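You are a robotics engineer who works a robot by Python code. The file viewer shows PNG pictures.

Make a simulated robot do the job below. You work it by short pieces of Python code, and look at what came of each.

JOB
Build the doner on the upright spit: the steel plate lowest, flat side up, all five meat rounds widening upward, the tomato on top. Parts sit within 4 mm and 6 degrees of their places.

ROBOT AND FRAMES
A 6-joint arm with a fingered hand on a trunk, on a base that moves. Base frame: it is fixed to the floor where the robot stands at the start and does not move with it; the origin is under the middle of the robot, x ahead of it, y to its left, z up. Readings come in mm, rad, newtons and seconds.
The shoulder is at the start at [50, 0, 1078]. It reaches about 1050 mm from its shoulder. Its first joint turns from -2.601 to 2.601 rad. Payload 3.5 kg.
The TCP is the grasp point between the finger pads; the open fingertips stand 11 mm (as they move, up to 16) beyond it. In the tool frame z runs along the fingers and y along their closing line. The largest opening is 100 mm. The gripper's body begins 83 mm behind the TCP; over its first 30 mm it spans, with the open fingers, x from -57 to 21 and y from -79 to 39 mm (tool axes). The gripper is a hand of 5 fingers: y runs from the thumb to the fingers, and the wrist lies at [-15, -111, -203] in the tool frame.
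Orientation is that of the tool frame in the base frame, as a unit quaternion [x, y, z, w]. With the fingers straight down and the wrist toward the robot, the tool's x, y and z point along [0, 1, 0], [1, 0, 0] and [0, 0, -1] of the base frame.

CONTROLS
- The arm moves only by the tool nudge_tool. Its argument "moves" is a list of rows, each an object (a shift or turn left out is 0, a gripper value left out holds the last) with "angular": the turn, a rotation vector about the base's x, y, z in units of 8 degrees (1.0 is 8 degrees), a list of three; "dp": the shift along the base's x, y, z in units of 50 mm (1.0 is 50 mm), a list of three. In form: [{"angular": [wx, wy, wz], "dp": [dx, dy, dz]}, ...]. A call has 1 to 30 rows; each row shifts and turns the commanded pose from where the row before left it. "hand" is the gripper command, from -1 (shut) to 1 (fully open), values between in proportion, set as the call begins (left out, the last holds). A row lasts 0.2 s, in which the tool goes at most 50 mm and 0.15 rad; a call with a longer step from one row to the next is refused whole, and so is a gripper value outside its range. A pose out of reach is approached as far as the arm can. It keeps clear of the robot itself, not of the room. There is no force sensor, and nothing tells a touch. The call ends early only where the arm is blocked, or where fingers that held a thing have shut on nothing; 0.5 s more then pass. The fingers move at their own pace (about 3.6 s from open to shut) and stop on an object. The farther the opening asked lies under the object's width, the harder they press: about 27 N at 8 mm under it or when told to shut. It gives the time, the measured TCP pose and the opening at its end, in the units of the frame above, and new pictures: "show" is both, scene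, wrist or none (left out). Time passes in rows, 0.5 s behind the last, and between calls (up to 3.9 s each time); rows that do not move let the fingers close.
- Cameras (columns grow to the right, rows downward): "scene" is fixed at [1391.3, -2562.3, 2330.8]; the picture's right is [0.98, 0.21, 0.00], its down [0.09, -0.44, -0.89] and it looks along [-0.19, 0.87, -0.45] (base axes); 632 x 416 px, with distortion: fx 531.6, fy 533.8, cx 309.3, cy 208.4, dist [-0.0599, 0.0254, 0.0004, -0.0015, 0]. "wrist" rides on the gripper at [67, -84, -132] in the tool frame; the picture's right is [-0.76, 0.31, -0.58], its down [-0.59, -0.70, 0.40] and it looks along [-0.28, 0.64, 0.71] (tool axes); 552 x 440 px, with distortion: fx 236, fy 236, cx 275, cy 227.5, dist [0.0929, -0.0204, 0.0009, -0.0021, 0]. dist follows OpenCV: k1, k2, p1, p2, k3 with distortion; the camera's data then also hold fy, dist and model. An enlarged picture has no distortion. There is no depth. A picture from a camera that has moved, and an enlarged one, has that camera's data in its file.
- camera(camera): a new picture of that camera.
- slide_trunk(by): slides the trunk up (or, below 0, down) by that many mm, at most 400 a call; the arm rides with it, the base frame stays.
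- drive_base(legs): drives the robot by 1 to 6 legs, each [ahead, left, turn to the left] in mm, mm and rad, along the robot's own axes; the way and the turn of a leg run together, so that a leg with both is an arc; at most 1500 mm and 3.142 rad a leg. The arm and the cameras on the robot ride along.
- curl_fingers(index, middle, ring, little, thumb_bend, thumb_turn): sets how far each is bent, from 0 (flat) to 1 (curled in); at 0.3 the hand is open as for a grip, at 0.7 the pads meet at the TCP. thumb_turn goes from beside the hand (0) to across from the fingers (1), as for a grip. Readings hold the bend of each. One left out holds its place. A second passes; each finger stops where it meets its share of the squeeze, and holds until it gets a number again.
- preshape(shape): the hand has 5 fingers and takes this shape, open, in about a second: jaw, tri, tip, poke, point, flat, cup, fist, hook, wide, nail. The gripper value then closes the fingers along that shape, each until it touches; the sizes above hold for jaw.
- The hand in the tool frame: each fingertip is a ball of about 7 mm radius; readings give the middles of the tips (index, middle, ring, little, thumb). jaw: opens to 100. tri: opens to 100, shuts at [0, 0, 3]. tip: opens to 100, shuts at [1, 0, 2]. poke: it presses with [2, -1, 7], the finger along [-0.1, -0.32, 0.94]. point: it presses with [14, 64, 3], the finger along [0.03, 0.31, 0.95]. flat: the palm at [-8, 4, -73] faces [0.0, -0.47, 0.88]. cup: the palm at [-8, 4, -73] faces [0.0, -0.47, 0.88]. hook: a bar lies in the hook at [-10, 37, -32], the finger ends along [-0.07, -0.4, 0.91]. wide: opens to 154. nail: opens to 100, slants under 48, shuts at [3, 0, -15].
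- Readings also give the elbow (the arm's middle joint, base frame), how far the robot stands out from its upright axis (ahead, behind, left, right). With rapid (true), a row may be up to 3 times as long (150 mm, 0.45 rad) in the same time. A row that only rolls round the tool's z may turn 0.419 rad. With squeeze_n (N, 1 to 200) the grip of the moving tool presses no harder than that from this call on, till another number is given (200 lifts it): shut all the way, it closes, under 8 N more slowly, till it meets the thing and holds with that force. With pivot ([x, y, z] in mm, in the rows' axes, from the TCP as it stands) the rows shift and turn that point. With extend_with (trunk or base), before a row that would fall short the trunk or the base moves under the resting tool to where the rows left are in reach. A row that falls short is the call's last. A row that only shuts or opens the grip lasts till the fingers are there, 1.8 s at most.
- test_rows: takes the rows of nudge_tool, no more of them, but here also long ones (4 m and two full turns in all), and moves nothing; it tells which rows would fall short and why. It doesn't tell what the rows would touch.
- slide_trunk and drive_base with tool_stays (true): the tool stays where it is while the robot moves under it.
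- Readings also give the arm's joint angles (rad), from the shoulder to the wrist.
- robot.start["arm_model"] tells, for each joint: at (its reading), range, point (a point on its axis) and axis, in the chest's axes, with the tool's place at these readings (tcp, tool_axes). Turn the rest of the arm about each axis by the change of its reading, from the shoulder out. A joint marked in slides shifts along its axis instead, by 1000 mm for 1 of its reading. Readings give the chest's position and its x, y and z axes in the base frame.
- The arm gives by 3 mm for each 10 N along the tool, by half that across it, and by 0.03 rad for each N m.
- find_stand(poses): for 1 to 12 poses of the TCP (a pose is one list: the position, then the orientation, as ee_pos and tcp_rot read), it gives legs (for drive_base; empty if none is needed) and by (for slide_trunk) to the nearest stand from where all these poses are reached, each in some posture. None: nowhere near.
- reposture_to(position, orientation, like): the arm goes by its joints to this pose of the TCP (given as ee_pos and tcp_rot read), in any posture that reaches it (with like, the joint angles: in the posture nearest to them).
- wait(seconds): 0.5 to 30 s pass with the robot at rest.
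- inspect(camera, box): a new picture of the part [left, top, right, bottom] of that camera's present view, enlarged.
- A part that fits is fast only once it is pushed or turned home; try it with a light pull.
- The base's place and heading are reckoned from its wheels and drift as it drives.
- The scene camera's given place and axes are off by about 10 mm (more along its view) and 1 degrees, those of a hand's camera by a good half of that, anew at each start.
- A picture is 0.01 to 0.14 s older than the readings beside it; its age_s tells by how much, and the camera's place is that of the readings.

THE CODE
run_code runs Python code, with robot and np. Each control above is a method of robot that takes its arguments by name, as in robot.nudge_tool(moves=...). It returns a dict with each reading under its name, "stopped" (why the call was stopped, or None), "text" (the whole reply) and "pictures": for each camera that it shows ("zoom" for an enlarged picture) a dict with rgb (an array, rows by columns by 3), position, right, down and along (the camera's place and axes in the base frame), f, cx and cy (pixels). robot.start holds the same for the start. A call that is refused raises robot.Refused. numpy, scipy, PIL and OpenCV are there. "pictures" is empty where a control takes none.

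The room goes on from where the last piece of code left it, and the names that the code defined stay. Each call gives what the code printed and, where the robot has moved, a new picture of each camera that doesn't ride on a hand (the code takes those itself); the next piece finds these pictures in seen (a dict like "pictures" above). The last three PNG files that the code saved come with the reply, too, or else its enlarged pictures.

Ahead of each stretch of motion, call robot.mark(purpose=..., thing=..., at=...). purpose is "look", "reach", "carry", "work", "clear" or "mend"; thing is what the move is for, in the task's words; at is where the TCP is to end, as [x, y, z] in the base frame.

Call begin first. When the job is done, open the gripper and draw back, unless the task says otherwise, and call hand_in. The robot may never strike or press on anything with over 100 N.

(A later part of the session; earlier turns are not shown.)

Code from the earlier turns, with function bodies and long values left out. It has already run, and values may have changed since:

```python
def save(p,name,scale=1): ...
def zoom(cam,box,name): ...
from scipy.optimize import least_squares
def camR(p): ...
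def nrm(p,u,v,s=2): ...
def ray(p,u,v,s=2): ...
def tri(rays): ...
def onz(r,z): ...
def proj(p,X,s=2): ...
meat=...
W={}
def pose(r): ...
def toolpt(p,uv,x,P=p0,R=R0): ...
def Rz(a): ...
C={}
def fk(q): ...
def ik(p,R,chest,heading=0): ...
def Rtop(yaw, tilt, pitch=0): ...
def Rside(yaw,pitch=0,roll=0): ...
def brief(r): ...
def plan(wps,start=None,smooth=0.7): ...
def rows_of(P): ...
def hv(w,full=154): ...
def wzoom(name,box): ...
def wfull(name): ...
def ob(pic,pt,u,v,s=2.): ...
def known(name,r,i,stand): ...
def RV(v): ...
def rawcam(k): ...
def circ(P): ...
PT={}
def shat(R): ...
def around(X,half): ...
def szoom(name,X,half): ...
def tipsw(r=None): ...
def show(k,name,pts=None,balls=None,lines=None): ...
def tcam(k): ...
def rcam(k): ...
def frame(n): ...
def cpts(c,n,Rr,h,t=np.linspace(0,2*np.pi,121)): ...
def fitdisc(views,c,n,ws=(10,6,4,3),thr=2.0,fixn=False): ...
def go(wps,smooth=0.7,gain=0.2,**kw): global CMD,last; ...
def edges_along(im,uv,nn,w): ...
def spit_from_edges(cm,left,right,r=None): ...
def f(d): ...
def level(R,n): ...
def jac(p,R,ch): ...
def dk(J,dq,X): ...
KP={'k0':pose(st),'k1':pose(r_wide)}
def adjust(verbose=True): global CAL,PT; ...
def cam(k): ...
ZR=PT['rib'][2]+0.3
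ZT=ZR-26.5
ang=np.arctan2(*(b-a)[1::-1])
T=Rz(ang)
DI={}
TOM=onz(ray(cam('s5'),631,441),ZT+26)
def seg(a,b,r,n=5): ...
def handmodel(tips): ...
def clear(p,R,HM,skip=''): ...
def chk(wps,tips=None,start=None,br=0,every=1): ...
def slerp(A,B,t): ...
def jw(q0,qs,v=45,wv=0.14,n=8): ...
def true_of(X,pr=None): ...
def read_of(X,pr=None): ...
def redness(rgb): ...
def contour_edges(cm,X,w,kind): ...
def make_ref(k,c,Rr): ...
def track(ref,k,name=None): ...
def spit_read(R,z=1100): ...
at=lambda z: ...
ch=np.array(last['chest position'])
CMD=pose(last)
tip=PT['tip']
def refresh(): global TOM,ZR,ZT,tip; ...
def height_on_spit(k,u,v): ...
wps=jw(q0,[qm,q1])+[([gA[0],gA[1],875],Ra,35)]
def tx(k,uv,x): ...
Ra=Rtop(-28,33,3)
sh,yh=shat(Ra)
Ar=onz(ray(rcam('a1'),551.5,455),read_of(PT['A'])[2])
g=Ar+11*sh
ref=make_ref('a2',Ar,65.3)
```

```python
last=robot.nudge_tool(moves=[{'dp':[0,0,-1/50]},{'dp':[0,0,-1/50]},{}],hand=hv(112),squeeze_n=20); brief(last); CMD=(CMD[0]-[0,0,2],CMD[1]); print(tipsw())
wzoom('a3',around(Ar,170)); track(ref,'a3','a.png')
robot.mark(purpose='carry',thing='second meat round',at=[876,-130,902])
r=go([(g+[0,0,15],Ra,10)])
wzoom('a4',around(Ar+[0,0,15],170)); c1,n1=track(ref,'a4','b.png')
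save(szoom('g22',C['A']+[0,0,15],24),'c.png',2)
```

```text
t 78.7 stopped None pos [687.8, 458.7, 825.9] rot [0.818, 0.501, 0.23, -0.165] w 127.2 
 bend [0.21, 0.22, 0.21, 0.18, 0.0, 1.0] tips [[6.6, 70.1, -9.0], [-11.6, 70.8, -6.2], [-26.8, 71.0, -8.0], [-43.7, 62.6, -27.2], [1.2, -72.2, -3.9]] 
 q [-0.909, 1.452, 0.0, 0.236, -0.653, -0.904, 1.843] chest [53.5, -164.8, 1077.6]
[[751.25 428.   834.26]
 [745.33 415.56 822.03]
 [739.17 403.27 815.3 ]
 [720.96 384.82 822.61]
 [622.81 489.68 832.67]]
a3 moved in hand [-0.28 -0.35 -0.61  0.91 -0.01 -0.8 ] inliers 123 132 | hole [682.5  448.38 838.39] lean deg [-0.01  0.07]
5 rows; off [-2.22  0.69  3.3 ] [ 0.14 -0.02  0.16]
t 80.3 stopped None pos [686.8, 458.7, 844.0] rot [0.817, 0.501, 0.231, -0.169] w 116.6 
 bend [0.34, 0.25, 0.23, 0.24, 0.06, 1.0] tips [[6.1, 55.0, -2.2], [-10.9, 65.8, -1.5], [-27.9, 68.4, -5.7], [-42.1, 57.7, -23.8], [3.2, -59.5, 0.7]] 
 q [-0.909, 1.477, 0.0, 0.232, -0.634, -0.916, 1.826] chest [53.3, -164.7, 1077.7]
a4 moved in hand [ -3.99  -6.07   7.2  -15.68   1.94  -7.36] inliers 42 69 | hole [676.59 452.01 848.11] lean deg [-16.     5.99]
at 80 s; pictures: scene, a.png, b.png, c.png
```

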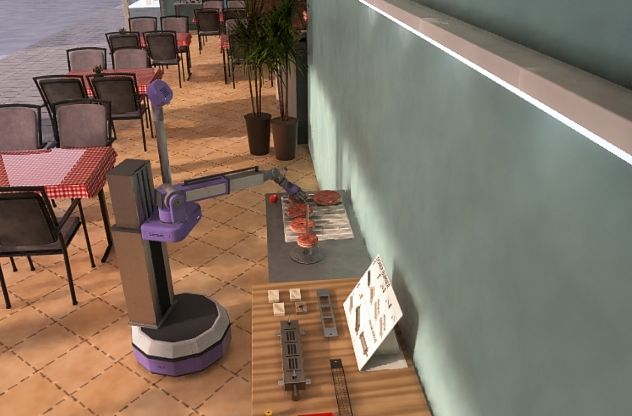

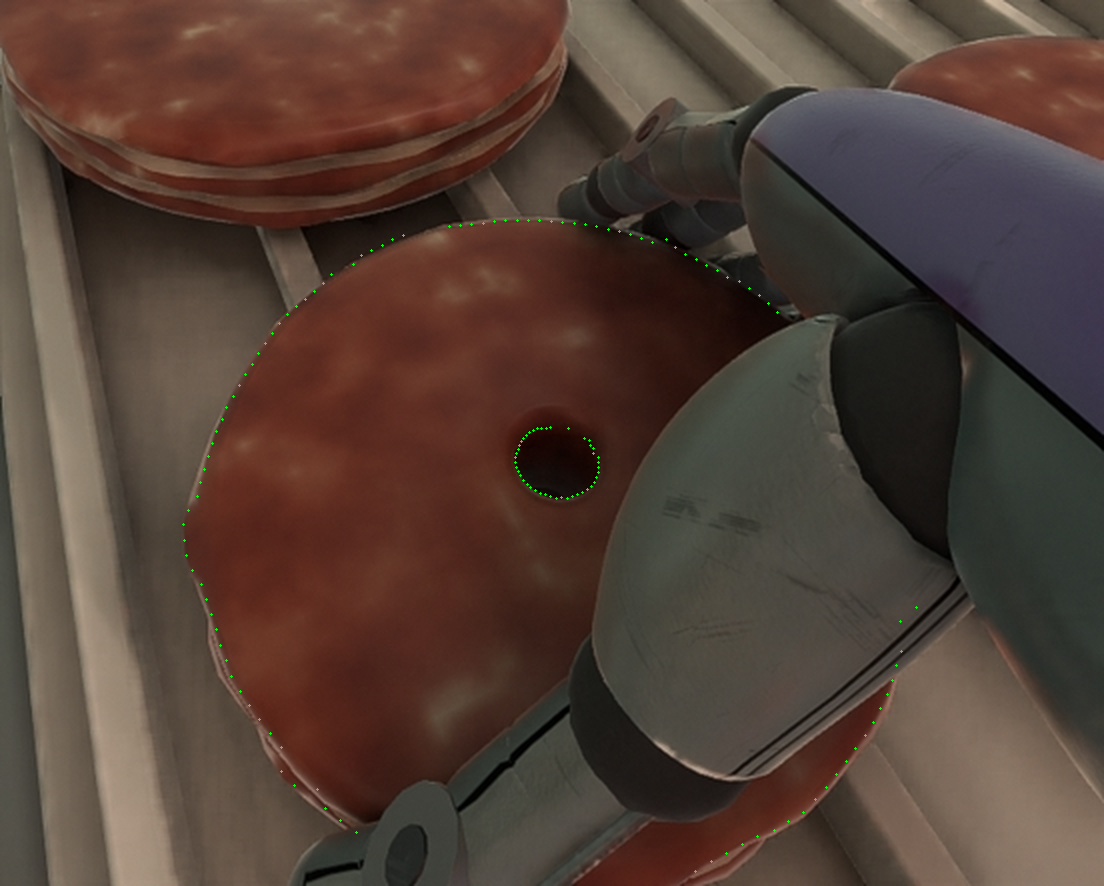

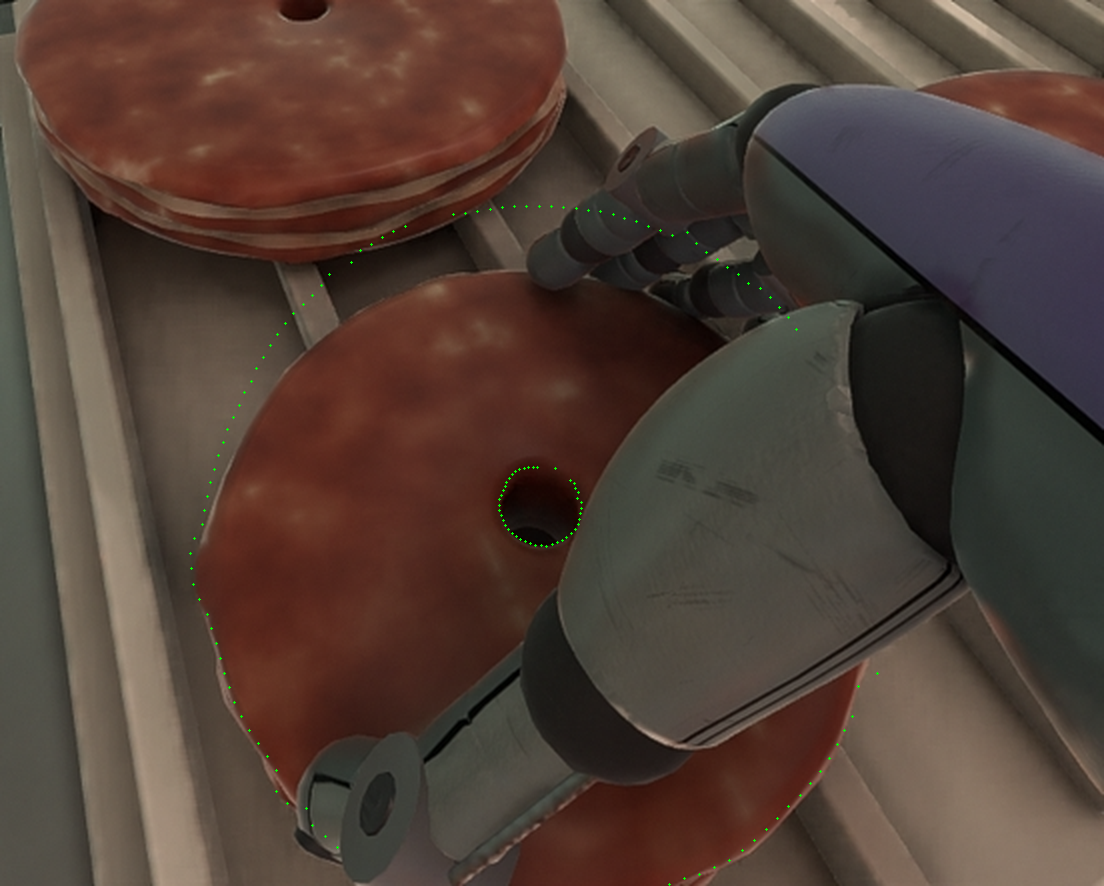

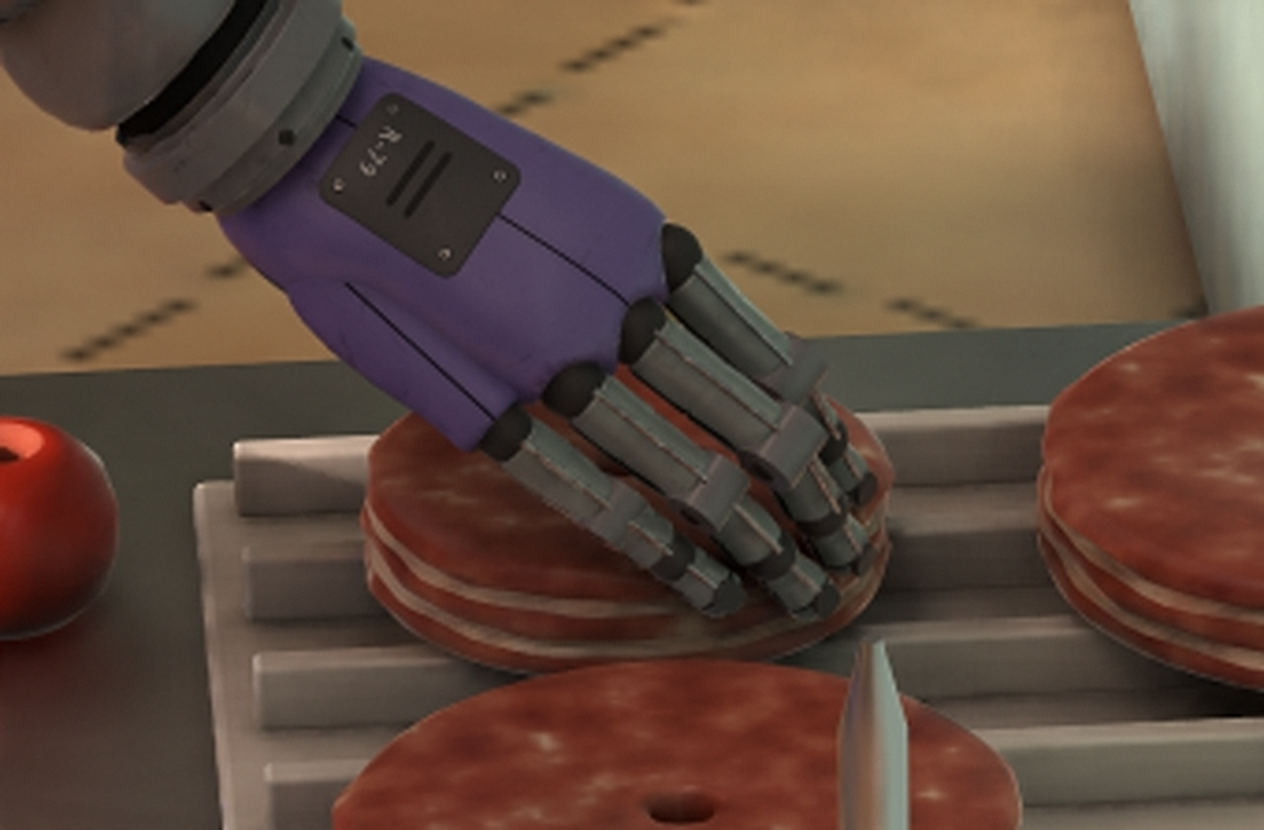

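```python
hd=np.degrees(ang); uh,vh=T[:,0],T[:,1]
Rs=Rside(hd,15); ph=T@[700,223,950]
p,R=CMD; pu=p+[-5,-3,55]
q0=ik(pu,R,ch)[0]; q1=ik(ph,Rs,ch)[0]; print(q0,q1)
qm=(q0+q1)/2; qm[1]+=0.03
wps=[(pu,R,30)]+jw(q0,[qm,q1],wv=0.147)
P=chk(wps,every=2); print(len(P))
```

```text
[-0.91  1.55  0.    0.23 -0.61 -0.98  1.78] [-1.02  1.62  0.    0.16 -0.47 -1.14 -2.32]
[689. 458. 841.] [ 541.  394. 1008.] [-0.91  1.47  0.    0.23 -0.64 -0.92  1.83] {'table': 39, 'A': -6, 'B': 39, 'C': 29}
[687. 457. 861.] [ 539.  393. 1027.] [-0.91  1.5   0.    0.23 -0.62 -0.94  1.81] {'A': 3, 'C': 35}
[678. 453. 895.] [ 533.  390. 1065.] [-0.91  1.55  0.    0.22 -0.6  -0.98  1.66] {'A': 41}
[665. 448. 896.] [ 527.  390. 1072.] [-0.92  1.56  0.    0.22 -0.59 -1.    1.38] {}
[654. 440. 896.] [ 520.  390. 1079.] [-0.93  1.57  0.    0.22 -0.58 -1.01  1.09] {}
[644. 432. 898.] [ 513.  390. 1085.] [-0.94  1.58  0.    0.21 -0.57 -1.02  0.79] {}
[637. 422. 903.] [ 506.  389. 1092.] [-0.94  1.59  0.    0.21 -0.56 -1.03  0.5 ] {}
[631. 413. 908.] [ 500.  389. 1098.] [-0.95  1.6   0.    0.2  -0.55 -1.04  0.22] {}
[628. 404. 916.] [ 493.  388. 1104.] [-0.96  1.61  0.    0.2  -0.54 -1.05 -0.08] {}
[626. 398. 923.] [ 486.  387. 1108.] [-0.97  1.62  0.    0.19 -0.53 -1.06 -0.37] {}
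[624. 392. 928.] [ 479.  387. 1108.] [-0.97  1.62  0.    0.19 -0.52 -1.07 -0.66] {}
[623. 390. 932.] [ 473.  386. 1109.] [-0.98  1.62  0.    0.19 -0.51 -1.08 -0.95] {}
[622. 391. 938.] [ 466.  385. 1109.] [-0.99  1.62  0.    0.18 -0.5  -1.09 -1.24] {}
[620. 394. 942.] [ 459.  384. 1109.] [-1.    1.62  0.    0.18 -0.49 -1.11 -1.53] {}
[617. 400. 946.] [ 453.  383. 1109.] [-1.    1.62  0.    0.17 -0.49 -1.12 -1.82] {}
[612. 407. 949.] [ 447.  382. 1110.] [-1.01  1.62  0.    0.17 -0.48 -1.13 -2.09] {}
[607. 414. 950.] [ 442.  381. 1110.] [-1.02  1.62  0.    0.16 -0.47 -1.14 -2.31] {}
[607. 414. 950.] [ 442.  381. 1110.] [-1.02  1.62  0.    0.16 -0.47 -1.14 -2.32] {}
every row is in reach
34
at 80 s; pictures: scene
```

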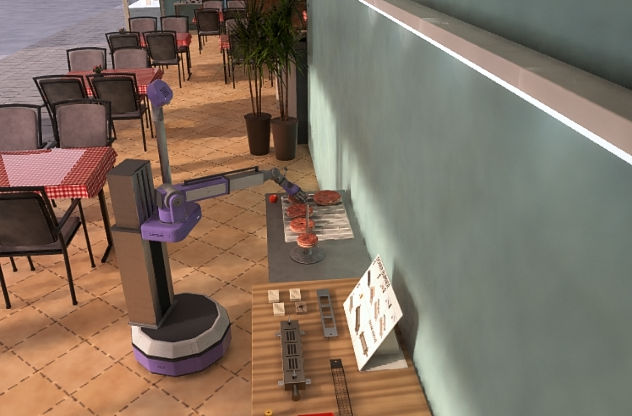

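```python
robot.mark(purpose='mend',thing='second meat round',at=(T@[740,224,857]).tolist())
r=go(wps[:1],hand=hv(126))
r=go(wps[1:],hand=hv(92))
last=robot.curl_fingers(index=0.33,middle=0.35,ring=1,little=1,thumb_bend=0.85,thumb_turn=1); brief(last); r_fork=last
szoom('g23',pose(last)[0]-45*uh,22); show('g23','a.png',None,true_of(tipsw()))
wfull('a5'); show('a5','b.png',[PT['A']],true_of(tipsw()))
szoom('g24',C['A'],24); show('g24','c.png',[PT['A']])
```

```text
5 rows; off [-1.18  0.65 -0.96] [ 0.02 -0.07  0.1 ]
t 81.6 stopped None pos [682.4, 455.8, 895.4] rot [0.817, 0.501, 0.231, -0.168] w 125.7 
 bend [0.22, 0.22, 0.22, 0.14, 0.0, 1.0] tips [[5.5, 69.3, -7.6], [-10.4, 71.3, -4.6], [-27.4, 69.7, -7.9], [-43.2, 64.9, -29.6], [-0.6, -70.9, -3.8]] 
 q [-0.911, 1.55, 0.0, 0.225, -0.607, -0.981, 1.775] chest [53.7, -164.6, 1077.6]
31 rows; off [-1.57  0.09 -0.62] [0.07 0.26 0.06]
t 88.6 stopped None pos [605.2, 414.3, 949.6] rot [0.637, -0.475, 0.362, -0.488] w 93.0 
 bend [0.33, 0.33, 0.33, 0.33, 0.33, 0.98] tips [[6.3, 51.3, 1.4], [-11.8, 53.1, 4.5], [-28.2, 52.8, 1.4], [-43.3, 51.2, -19.3], [0.0, -54.4, 2.5]] 
 q [-1.014, 1.623, 0.0, 0.162, -0.461, -1.138, -2.325] chest [53.5, -164.6, 1077.6]
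t 89.9 stopped None pos [605.3, 414.3, 949.7] rot [0.637, -0.475, 0.362, -0.488] w 29.2 
 bend [0.33, 0.35, 0.69, 0.67, 0.84, 1.0] tips [[6.3, 51.3, 1.4], [-10.7, 51.6, 3.3], [-27.4, 10.7, -1.3], [-43.9, 14.7, -12.7], [4.1, 9.1, -4.5]] 
 q [-1.014, 1.623, 0.0, 0.162, -0.461, -1.138, -2.327] chest [53.5, -164.6, 1077.6]
at 90 s; pictures: scene, a.png, b.png, c.png
```

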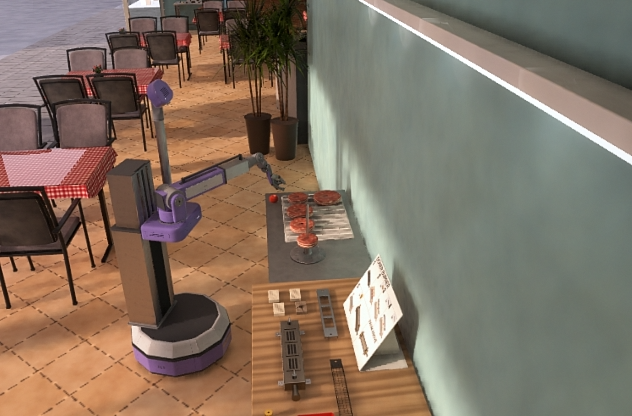

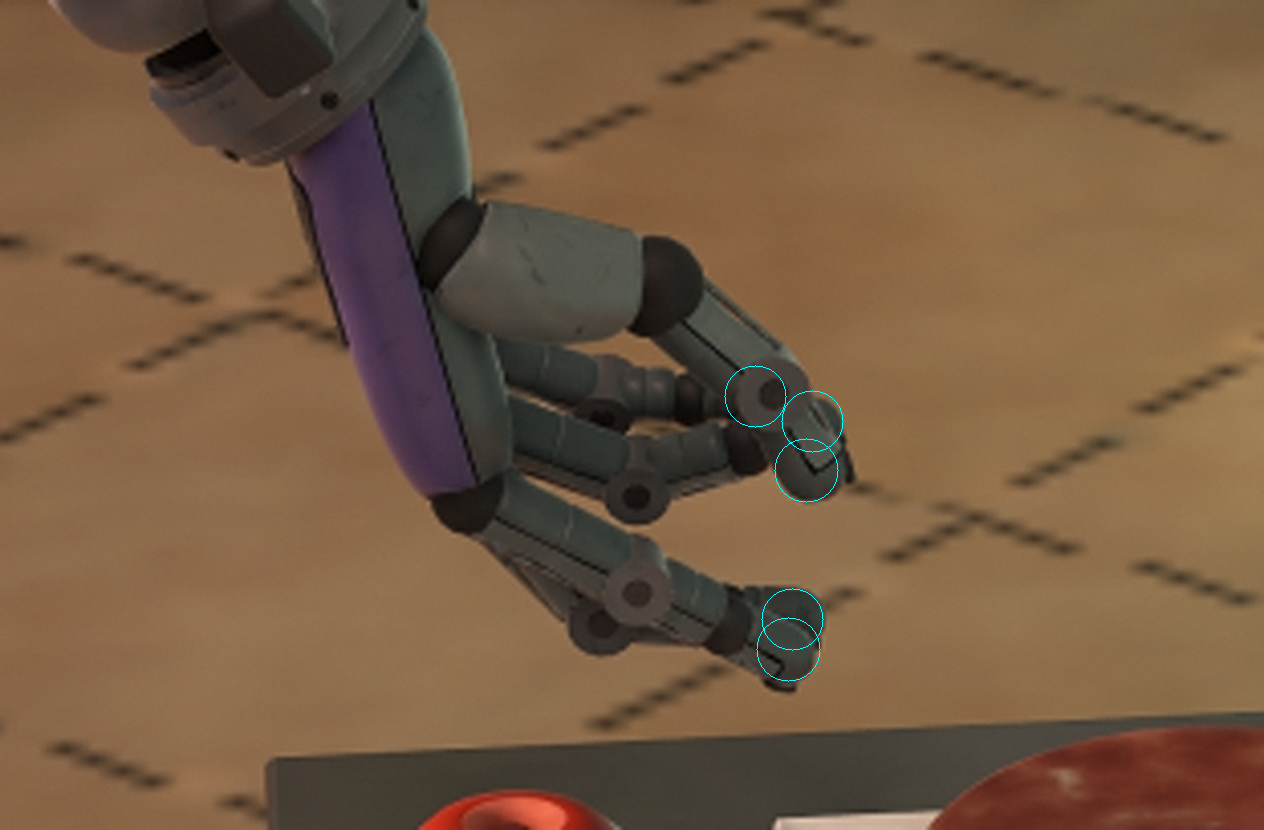

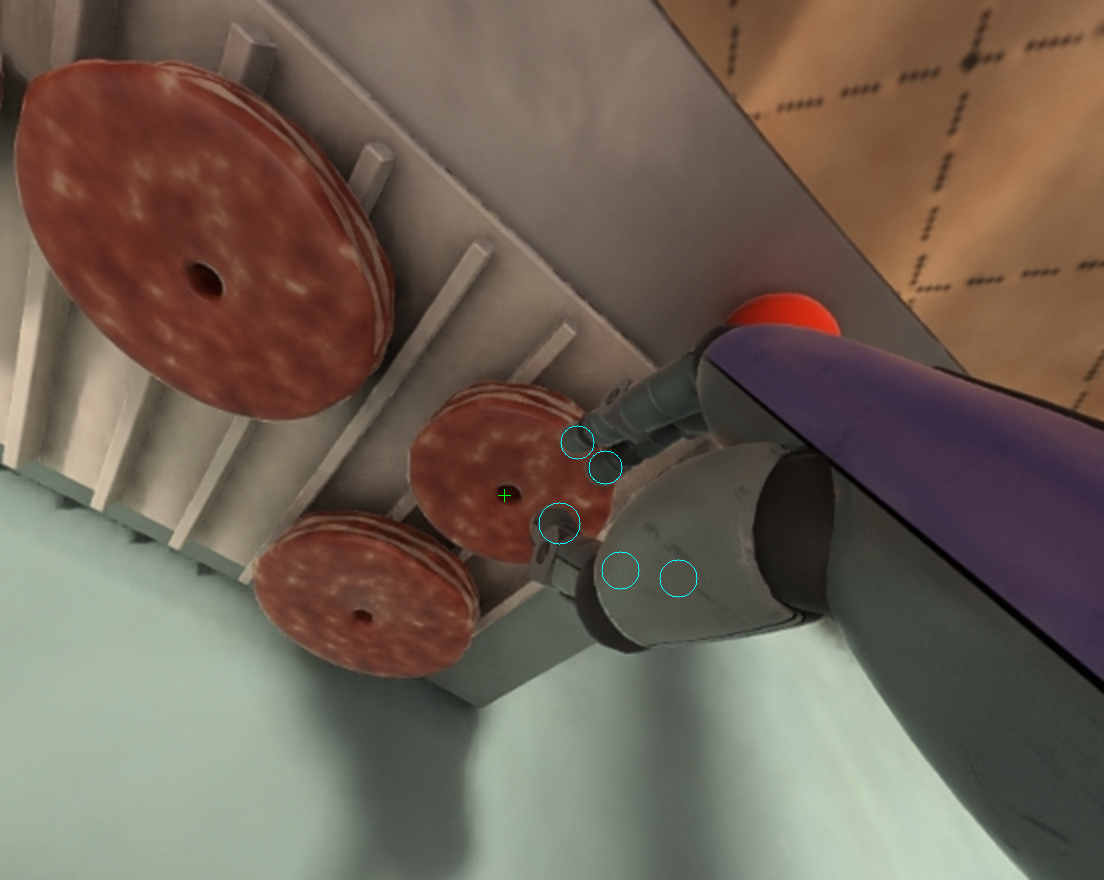

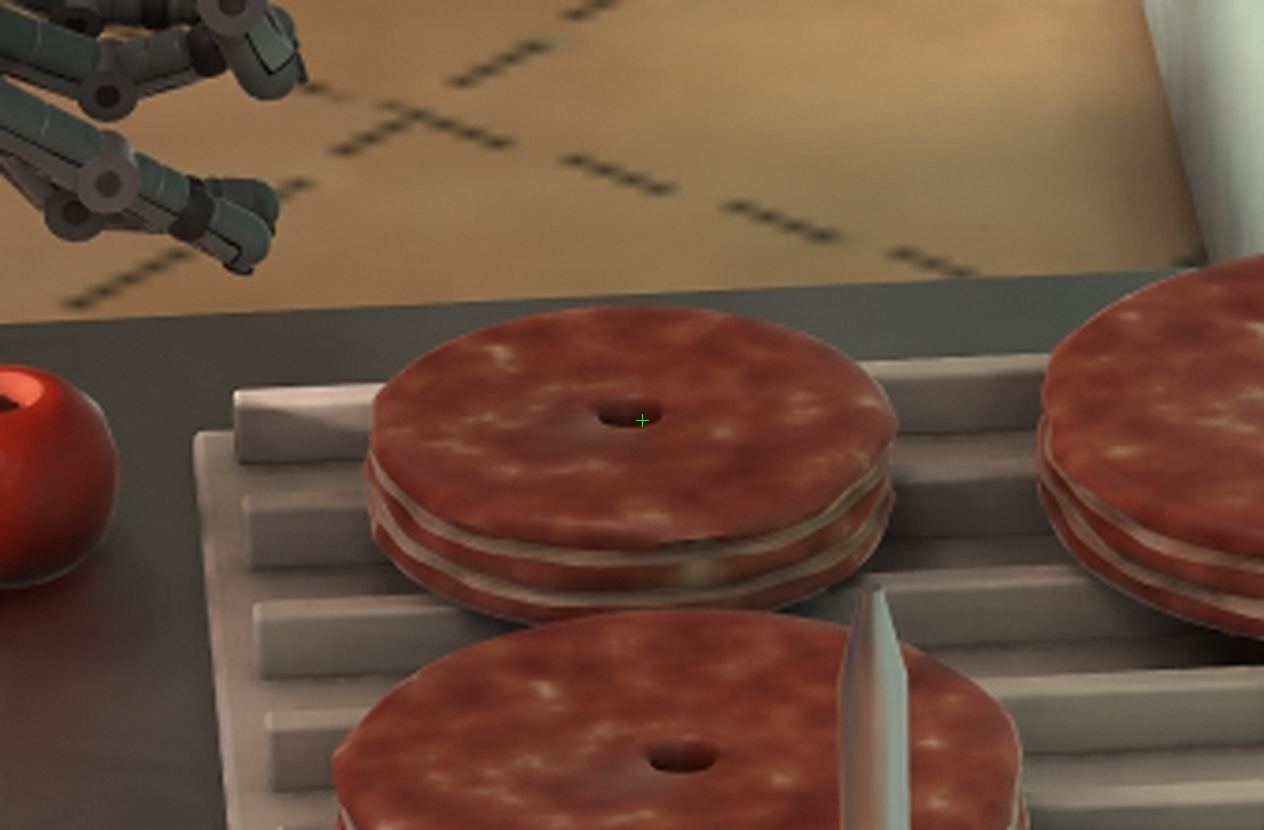

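```python
def sx_(k,uv,x,pr=None):
    p,R=pr or pose(last); o,d=ray(cam(k),*uv); o=(o-true_of(p,(p,R)))@R; d=d@R; return o+d*(x-o[0])/d[0]
for n,uv,x in [('i MCP',(467,500),7),('i PIP',(637,592),14.5),('i DIP',(727,626),6.3),('i tip',(787,651),6.3),('i nail',(785,692),6.3),('m PIP',(601,622),-2),('m DIP',(724,614),-10.7),('m tip',(794,617),-10.7),('r PIP',(636,495),-19),('t IP',(772,393),12),('t MCP',(655,285),4),('t CMC',(455,250),4),('t tip',(807,470),4.1)]: print(n,sx_('g23',uv,x))
wzoom('a6',[160,60,310,180]); show('a6','a.png')
wzoom('a7',[190,180,330,330]); show('a7','b.png')
print(tri([ray(cam('g24'),629,413),ray(cam('a5'),509,494)]),tri([ray(cam('g24'),680,758),ray(cam('a5'),204,281)]))
```

```text
i MCP [  7.    31.23 -76.07]
i PIP [ 14.5   41.48 -35.5 ]
i DIP [  6.3   48.85 -13.03]
i tip [ 6.3  51.91  1.37]
i nail [ 6.3  61.77  3.29]
m PIP [ -2.    57.66 -39.32]
m DIP [-10.7   53.7  -11.89]
m tip [-10.7   51.03   3.49]
r PIP [-19.    33.28 -36.53]
t IP [ 12.   -10.64 -17.32]
t MCP [  4.   -26.8  -47.22]
t CMC [  4.   -25.33 -91.74]
t tip [ 4.1   9.1  -4.31]
(array([677.96, 445.74, 838.05]), [0.14, 0.14]) (array([731.64, 267.06, 838.76]), [0.52, 0.52])
at 90 s; pictures: a.png, b.png
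```

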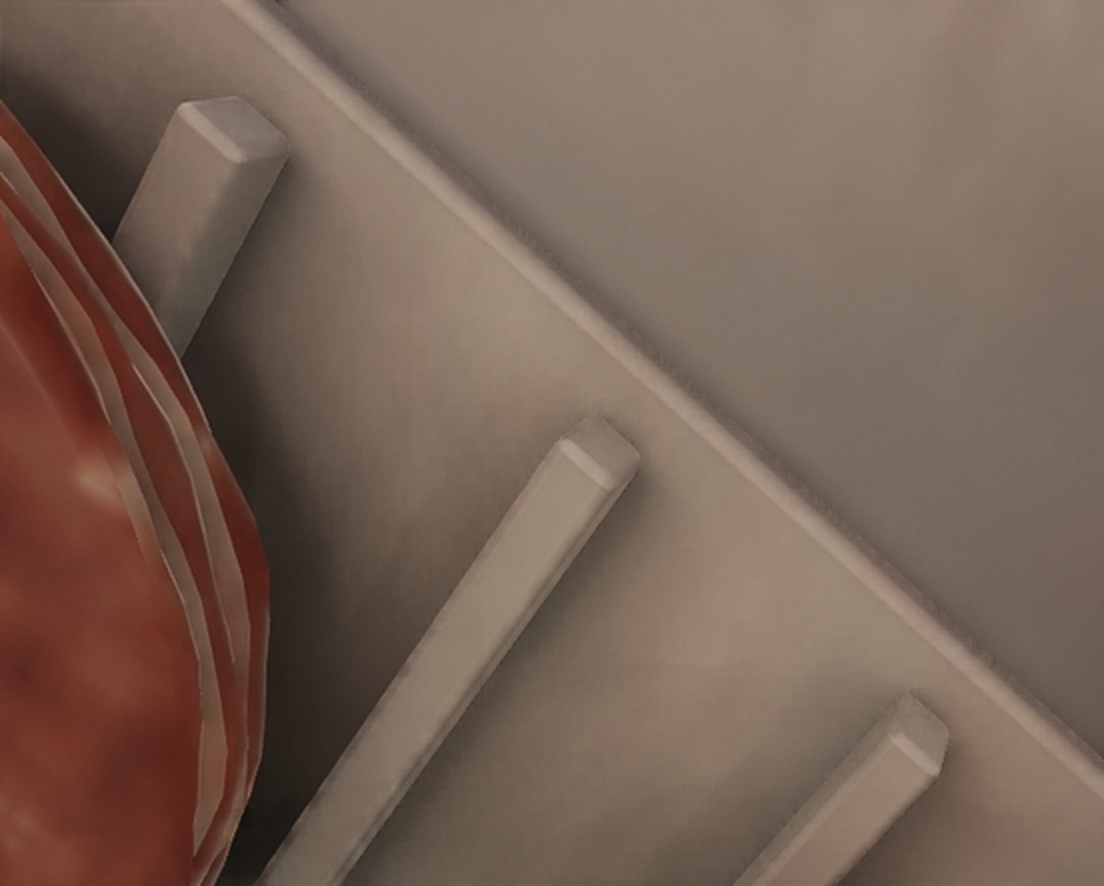

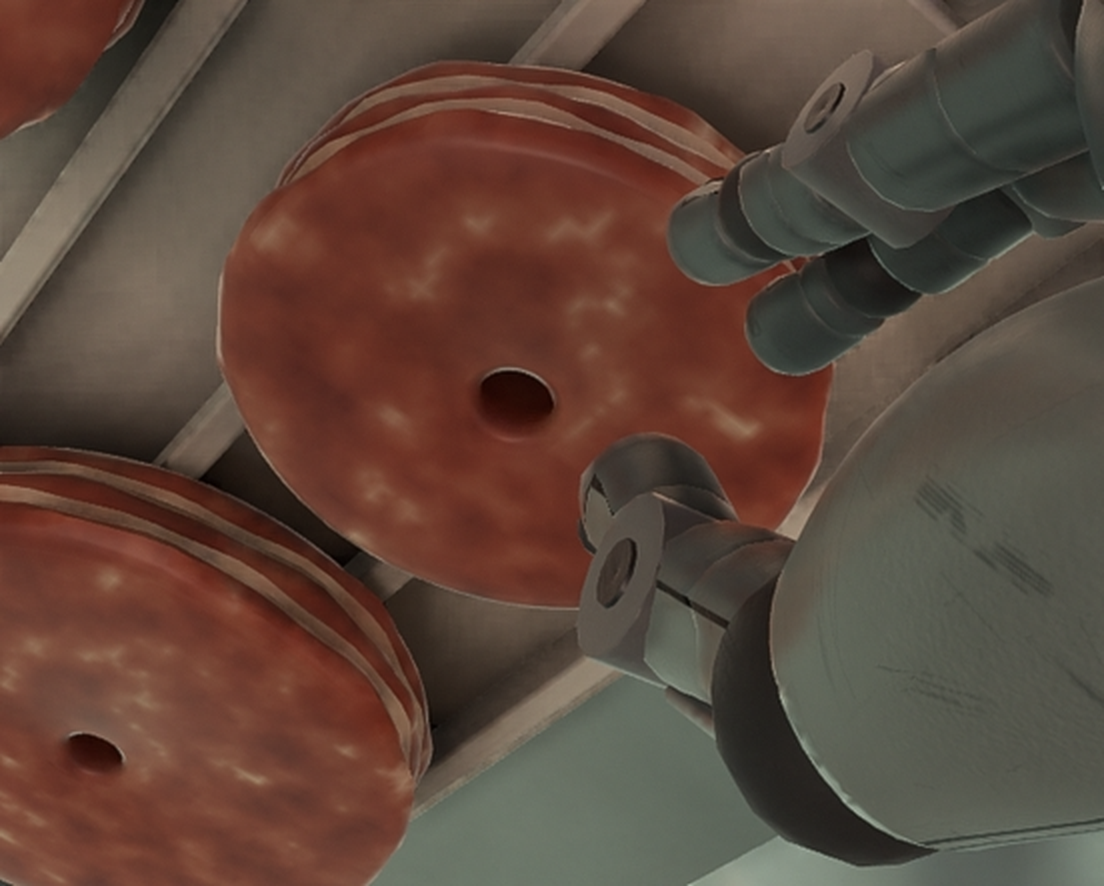

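```python
ob('g24','A2',629,413,3); ob('a7','A2',517,397,3); ob('g24','C',680,758,3); ob('a5','C',204,281,1); ob('a7','B',95,751,3)
for i,uv in ((0,(787,651)),(1,(794,617)),(4,(807,470))):
    known('k5%d'%i,r_fork,i,2); KP['k5%d'%i]=pose(r_fork); ob('g23','k5%d'%i,*uv,4)
adjust(False); refresh()
for k in ('A2','B','C','E','rib','board','tip'): print(k,PT[k],PT[k]@T)
print('ZR',ZR)
for a,b in [((179,107),(239,164)),((557,443),(611,489)),((890,733),(936,776))]: print('rib top',onz(ray(cam('a6'),*a),ZR+0.5)@T,onz(ray(cam('a6'),*b),ZR+0.5)@T)
for a,b in [((239,97),(291,152)),((597,417),(642,457)),((912,695),(950,732))]: print('rib foot',onz(ray(cam('a6'),*a),ZR-19.5)@T,onz(ray(cam('a6'),*b),ZR-19.5)@T)
print('far ends',[onz(ray(cam('a5'),*uv),ZR+.5)@T for uv in [(246,581),(175,546),(96,508)]])
print('rib end by two views',tri([ray(cam('a6'),890,733),ray(cam('g24'),254,607)])[0]@T,tri([ray(cam('a6'),912,695),ray(cam('g24'),257,672)])[0]@T)
def sphere_outline(cm,c,r):
    v=c-cm['position']; d=np.linalg.norm(v); return cpts(c-v*(r/d)**2,v,r*np.sqrt(1-(r/d)**2),0)
wzoom('a8',[340,125,440,205]); show('a8','a.png',None,None,[sphere_outline(cam('a8'),TOM,30)]); print(TOM@T)
for n,uv,x in [('back1',(400,460),0),('back2',(350,350),0),('back3',(290,165),0)]: print(n,sx_('g23',uv,x))
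for n,uv,x in [('ring PIP curled',(457,273),-34),('little PIP curled',(426,252),-48)]: print(n,sx_('g13',uv,x,W['f13']))
```

```text
A2 [677.77 446.49 837.82] [777.35 233.34 837.82]
B [861.04 495.15 838.49] [966.88 227.39 838.49]
C [731.73 267.49 838.9 ] [777.7   46.38 838.9 ]
E [985.71 159.79 836.79] [ 990.12 -129.64  836.79]
rib [1080.07   89.06  808.01] [1060.24 -224.46  808.01]
board [1094.47   78.11  788.56] [1070.89 -239.08  788.56]
tip [ 865.56 -135.88 1093.49] [ 790.22 -378.42 1093.49]
ZR 808.3127931976127
rib top [683.44  72.85 808.81] [683.85  81.94 808.81]
rib top [683.73 132.37 808.81] [683.56 141.45 808.81]
rib top [683.34 192.05 808.81] [683.62 201.23 808.81]
rib foot [683.88  72.11 788.81] [684.77  80.93 788.81]
rib foot [683.91 132.85 788.81] [683.89 141.08 788.81]
rib foot [683.52 193.42 788.81] [683.88 201.63 788.81]
far ends [array([1054.45,  138.27,  808.81]), array([1055.83,   77.7 ,  808.81]), array([1057.75,   17.43,  808.81])]
rib end by two views [682.92 191.88 810.03] [682.92 193.11 791.58]
[622.78 274.84 807.81]
back1 [  0.    28.12 -91.73]
back2 [   0.      4.71 -108.31]
back3 [   0.    -35.41 -130.8 ]
ring PIP curled [-34.    27.68 -32.93]
little PIP curled [-48.    17.42 -42.65]
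at 90 s; pictures: a.png
```

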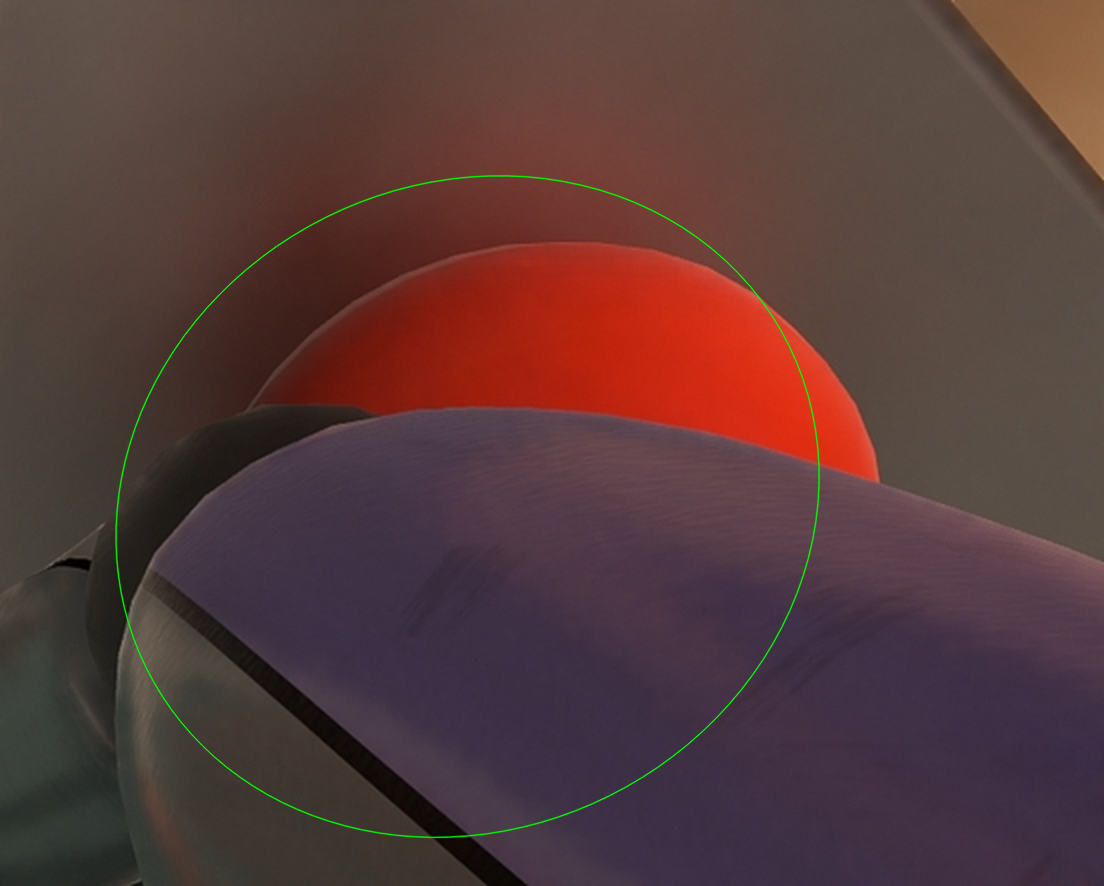

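```python
TO=[('a8',uv) for uv in [(262,395),(330,318),(420,266),(560,241),(700,264),(790,323),(855,400),(878,475)]]+[('s5',uv) for uv in [(494,440),(769,440),(633,570),(525,355),(738,352),(535,530),(728,530)]]
def f(x):
    out=[]
    for k,uv in TO:
        o,d=ray(cam(k),*uv); S=np.array([1,1,x[3]/x[4]]); o=(o-x[:3])*S; d=d*S; d/=np.linalg.norm(d); out.append(np.linalg.norm(np.cross(o,d))-x[3])
    return out
s=least_squares(f,[*TOM,30,27]); print(s.x,s.x[:3]@T,s.fun); TOM=s.x[:3].copy(); TOM0=TOM.copy()
o,d=ray(cam('s5'),628,342); t=((TOM-o)[:2]@d[:2])/(d[:2]@d[:2]); print('tomato top',o+t*d)
def refresh():
    global ZR,ZT,tip
    tip=PT['tip']; ZR=PT['rib'][2]+1; ZT=ZR-26.5
    for k,(c,l,r_) in meat.items(): C[k]=PT[k] if k in PT else onz(ray(cam('s1'),*c),PT['C'][2])
    C['A']=PT['A2']
refresh()
FK=seg((7,31,-77),(6.3,43.5,-36.5),8.5,8)+seg((6.3,43.5,-36.5),(6,55,-0.4),7.3)+seg((-28,26,-78),(-28,44,-40.5),8.7,8)+seg((-28,44,-40.5),(-28,56,0),7.3)+seg((-11,31,-81),(-11,28,-34),9.3)+seg((-47,17,-78),(-42,17,-43),8.5,8)
FK+=seg((-10,25,-85),(-10,-45,-122),13,10)+seg((-29,20,-83),(-27,-45,-120),13,10)+seg((-47,10,-82),(-40,-45,-113),11,10)+seg((9,23,-82),(5,-45,-120),11,10)
FK=np.array(FK)
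def fork_pose(u,v,z,al,roll=0,yaw=None):
    R=Rside(hd if yaw is None else yaw,al,roll); return T@[u,v,z]-R@[-11,55.5,-0.2],R
def tomclear(p,R):
    X=FK[:,:3]@R.T+p; e=X-TOM; n=np.linalg.norm(e,axis=1); rad=1/np.sqrt(((e/n[:,None])**2/np.array([30,30,s.x[4]])**2).sum(1)); c=n-rad-FK[:,3]; return round(float(c.min()),1)
for al in (10,5,0,-4,-8,-12): print(al,[tomclear(*fork_pose(u,226.5,ZR-9.5,al)) for u in (700,706,712,720,728,736,744,752)])
```

```text
[514.54 452.6  803.22  30.35  28.04] [622.73 286.01 803.22] [-0.58  0.24  0.41  0.1   0.31  0.13  0.51  0.31 -0.75 -0.16  0.37 -0.47  0.31 -0.62 -0.1 ]
tomato top [514.89 452.71 826.29]
10 [16.8, 17.9, 19.5, 22.6, 26.5, 30.2, 34.6, 39.6]
5 [10.7, 11.5, 12.9, 15.7, 19.5, 23.9, 28.3, 33.2]
0 [4.9, 5.2, 6.3, 8.9, 12.7, 17.3, 22.0, 27.3]
-4 [0.4, 0.4, 1.3, 3.7, 7.5, 11.6, 16.2, 21.6]
-8 [-3.8, -4.2, -3.5, -1.2, 2.1, 6.0, 10.7, 16.2]
-12 [-7.5, -8.3, -7.8, -5.7, -3.2, 0.7, 5.7, 11.3]
at 90 s; pictures: none, as the robot has not moved
```

```python
def rd(pr): return read_of(pr[0],pr),pr[1]
last=robot.curl_fingers(index=0.3,middle=1.0,ring=0.32,thumb_bend=0.74); brief(last)
r=go([(*rd(fork_pose(693,226.4,822,5)),18)])
print(true_of(tipsw())@T)
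szoom('g25',tipsw()[0]-15*uh+[0,0,15],22); show('g25','a.png',None,true_of(tipsw())); r_25=last; print(proj(cam('g25'),true_of(tipsw())))
wfull('a9'); show('a9','b.png',[PT['A2'],PT['C']],true_of(tipsw()))
```

```text
t 91.3 stopped None pos [605.4, 414.3, 949.7] rot [0.637, -0.475, 0.362, -0.488] w 40.7 
 bend [0.3, 0.72, 0.37, 0.87, 0.75, 1.0] tips [[6.5, 54.7, -0.9], [-10.4, 7.4, -3.2], [-27.3, 47.6, 1.8], [-31.8, -15.8, -30.1], [1.1, -0.1, -0.5]] 
 q [-1.014, 1.623, 0.0, 0.162, -0.461, -1.138, -2.327] chest [53.5, -164.6, 1077.6]
7 rows; off [ 0.12 -0.7   0.21] [-0.33 -0.36 -0.26]
t 93.3 stopped None pos [608.3, 408.6, 878.0] rot [0.591, -0.439, 0.408, -0.541] w 42.4 
 bend [0.3, 0.92, 0.32, 0.97, 0.73, 1.0] tips [[6.5, 54.7, -0.9], [-10.9, -19.1, -29.8], [-27.4, 54.9, 0.5], [-31.1, -19.0, -49.9], [4.4, -2.2, 0.5]] 
 q [-1.038, 1.457, 0.0, 0.145, -0.703, -0.911, -2.107] chest [53.4, -164.6, 1077.6]
[[692.48 207.71 823.11]
 [669.91 225.92 898.89]
 [694.02 241.6  822.48]
 [649.97 246.23 900.28]
 [698.62 210.3  879.67]]
[[688.77 481.54]
 [574.36 144.3 ]
 [689.07 417.65]
 [481.52 104.17]
 [708.89 246.91]]
at 93 s; pictures: scene, a.png, b.png
```

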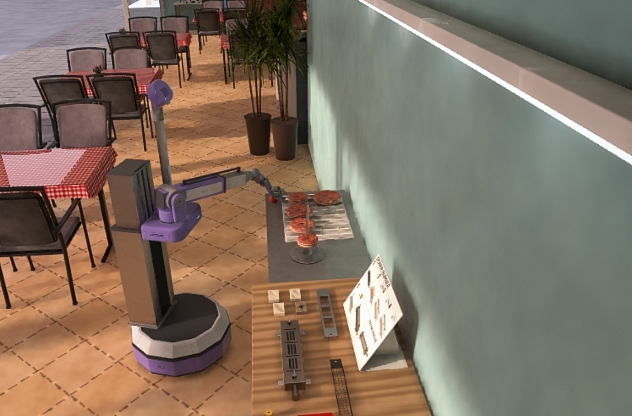

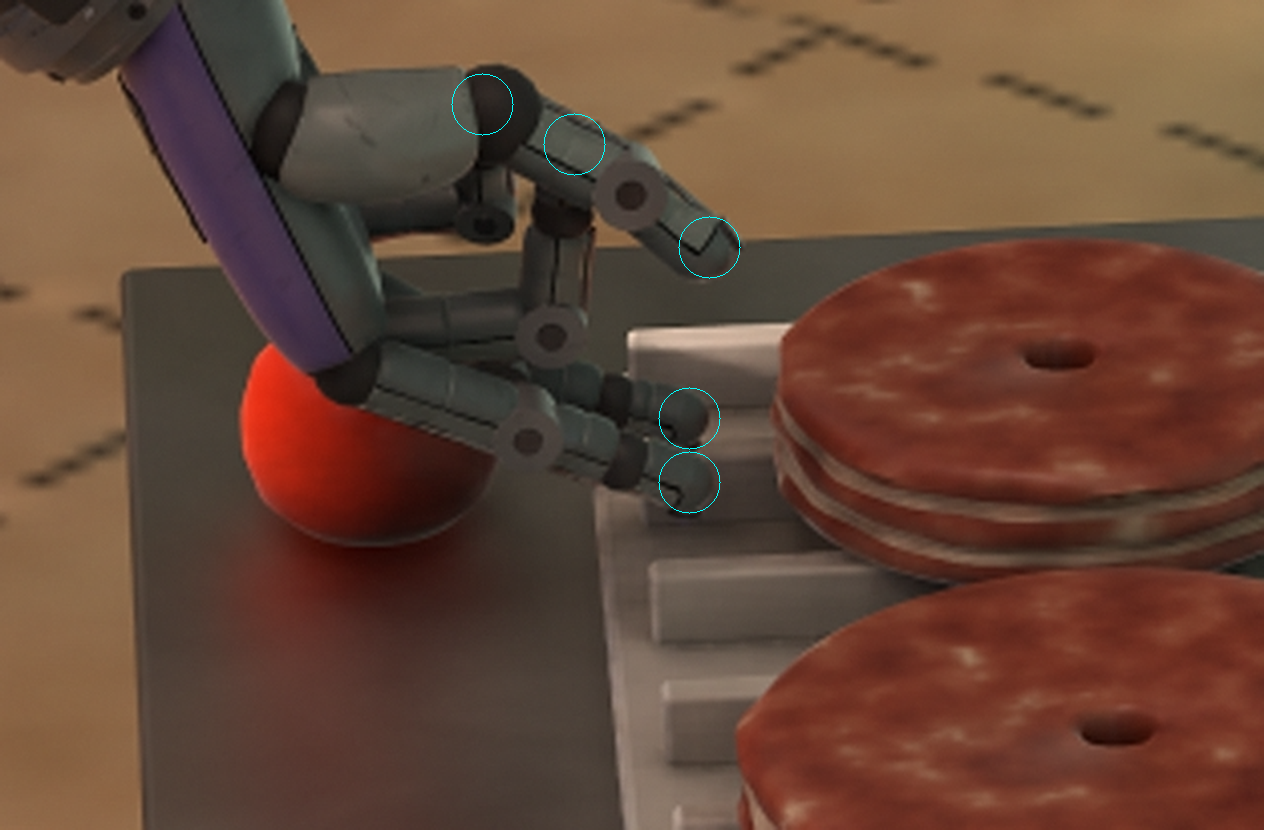

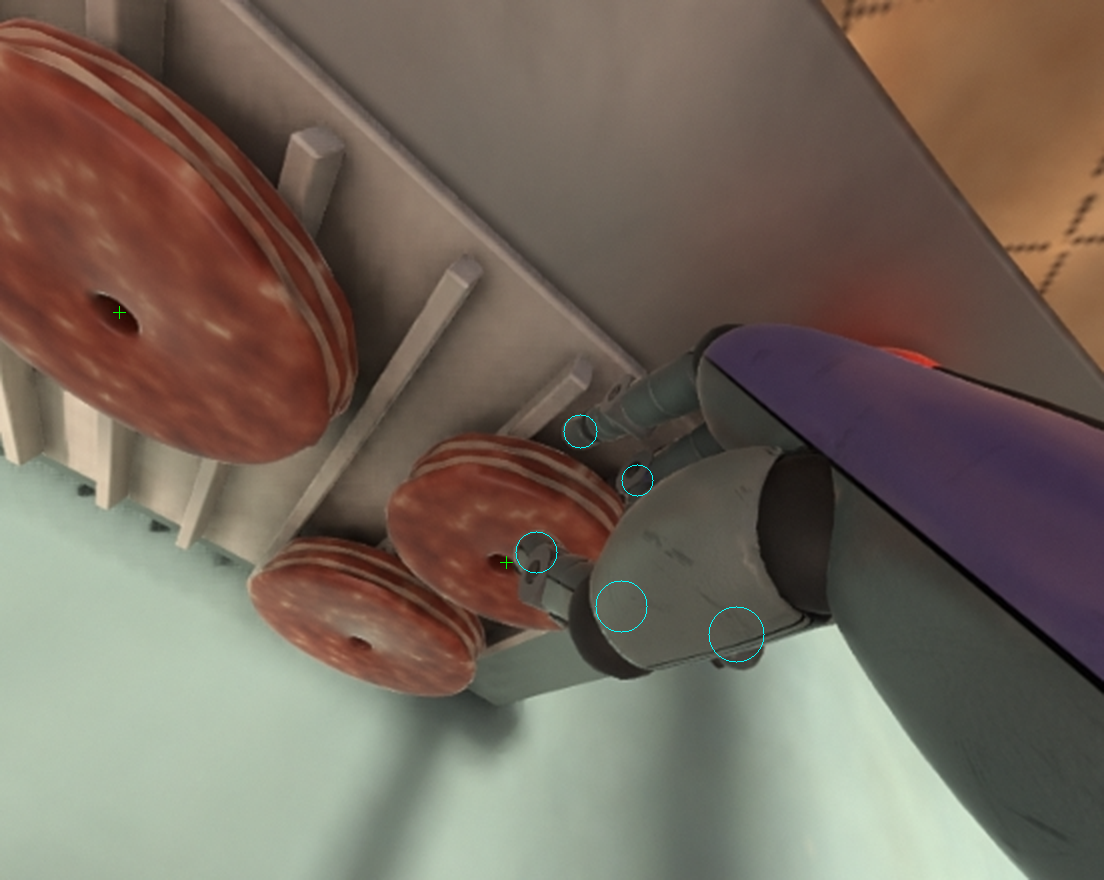

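```python
def ribline(v,u0=683.5,u1=800): return [T@[u1,v-4.5,ZR],T@[u0,v-4.5,ZR],T@[u0,v+4.5,ZR],T@[u1,v+4.5,ZR]]
wzoom('a10',[130,50,340,220]); show('a10','a.png',None,None,None)
for v in (77.4,136.9,196.6): print(proj(cam('a10'),np.array(ribline(v)[1:3])))
print(sx_('g25',(549,337),-2),sx_('g25',(527,440),14.5))
```

```text
[[104.34  98.65]
 [167.81 152.71]]
[[491.76 428.63]
 [544.35 473.42]]
[[815.98 704.76]
 [860.24 742.46]]
[ -2.    24.22 -33.5 ] [ 14.5   41.98 -38.  ]
at 93 s; pictures: a.png
```

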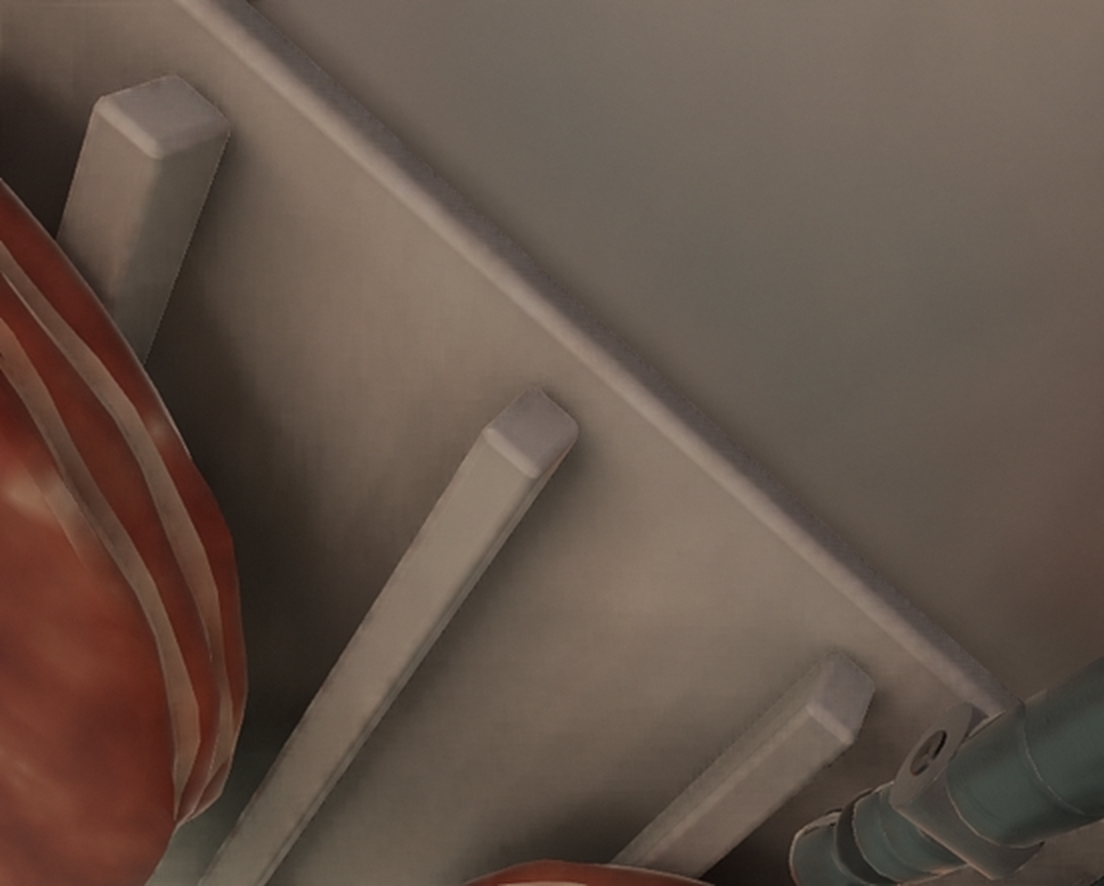

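```python
def ribfit(cm,tops,feet,v0,pitch=60):
    def f(x):
        out=[]; M=Rz(ang+x[5]/100)
        for L,dz in ((tops,0),(feet,-x[4])):
            for i,(a,b) in L.items():
                for sg,uv in ((-1,a),(1,b)):
                    if uv is not None: out+=list(proj(cm,T@[x[0],x[1],x[2]+dz]+M@[0,i*pitch+sg*x[3]/2,0])[0]-uv)
        return out
    s=least_squares(f,[683,v0,809,9,19,0]); print('u,v,ztop,width,depth,yaw',s.x,'rms',np.std(s.fun)); return s.x
tops={-2.5:((96,102),(159,160)),-1.5:((484,431),(536,477)),-0.5:((807,706),(851,746))}
feet={-2.5:((174,75),(232,127)),-1.5:((537,389),(581,429)),-0.5:((838,650),(876,687))}
x=ribfit(rcam('a10'),tops,feet,226); ribfit(cam('a10'),tops,feet,226); ribfit(cam('a10'),tops,feet,226,59.6)
print('tips (reading)',tipsw()@T)
print([round((onz(ray(cam('s1'),*uv),ZR-0.5)@T)[1],1) for uv in [(52,197),(60,269),(68,342),(76,418),(81,497),(91,578),(98,661),(107,748)]+[(116,838),(125,930)]])
```

```text
u,v,ztop,width,depth,yaw [687.51 228.63 807.98   9.02  17.25  -0.01] rms 1.7401007597221676
u,v,ztop,width,depth,yaw [684.91 226.32 808.66   9.02  17.28   0.12] rms 1.7526710385804283
u,v,ztop,width,depth,yaw [684.2  225.84 809.72   8.96  17.16   0.12] rms 1.7526710385183897
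tips (reading) [[694.48 210.09 823.61]
 [671.87 228.15 899.42]
 [696.01 243.98 823.05]
 [651.92 248.45 900.84]
 [700.6  212.58 880.18]]
[np.float64(312.4), np.float64(252.3), np.float64(193.2), np.float64(133.6), np.float64(73.7), np.float64(14.1), np.float64(-45.0), np.float64(-104.9), np.float64(-164.9), np.float64(-224.1)]
at 93 s; pictures: none, as the robot has not moved
```

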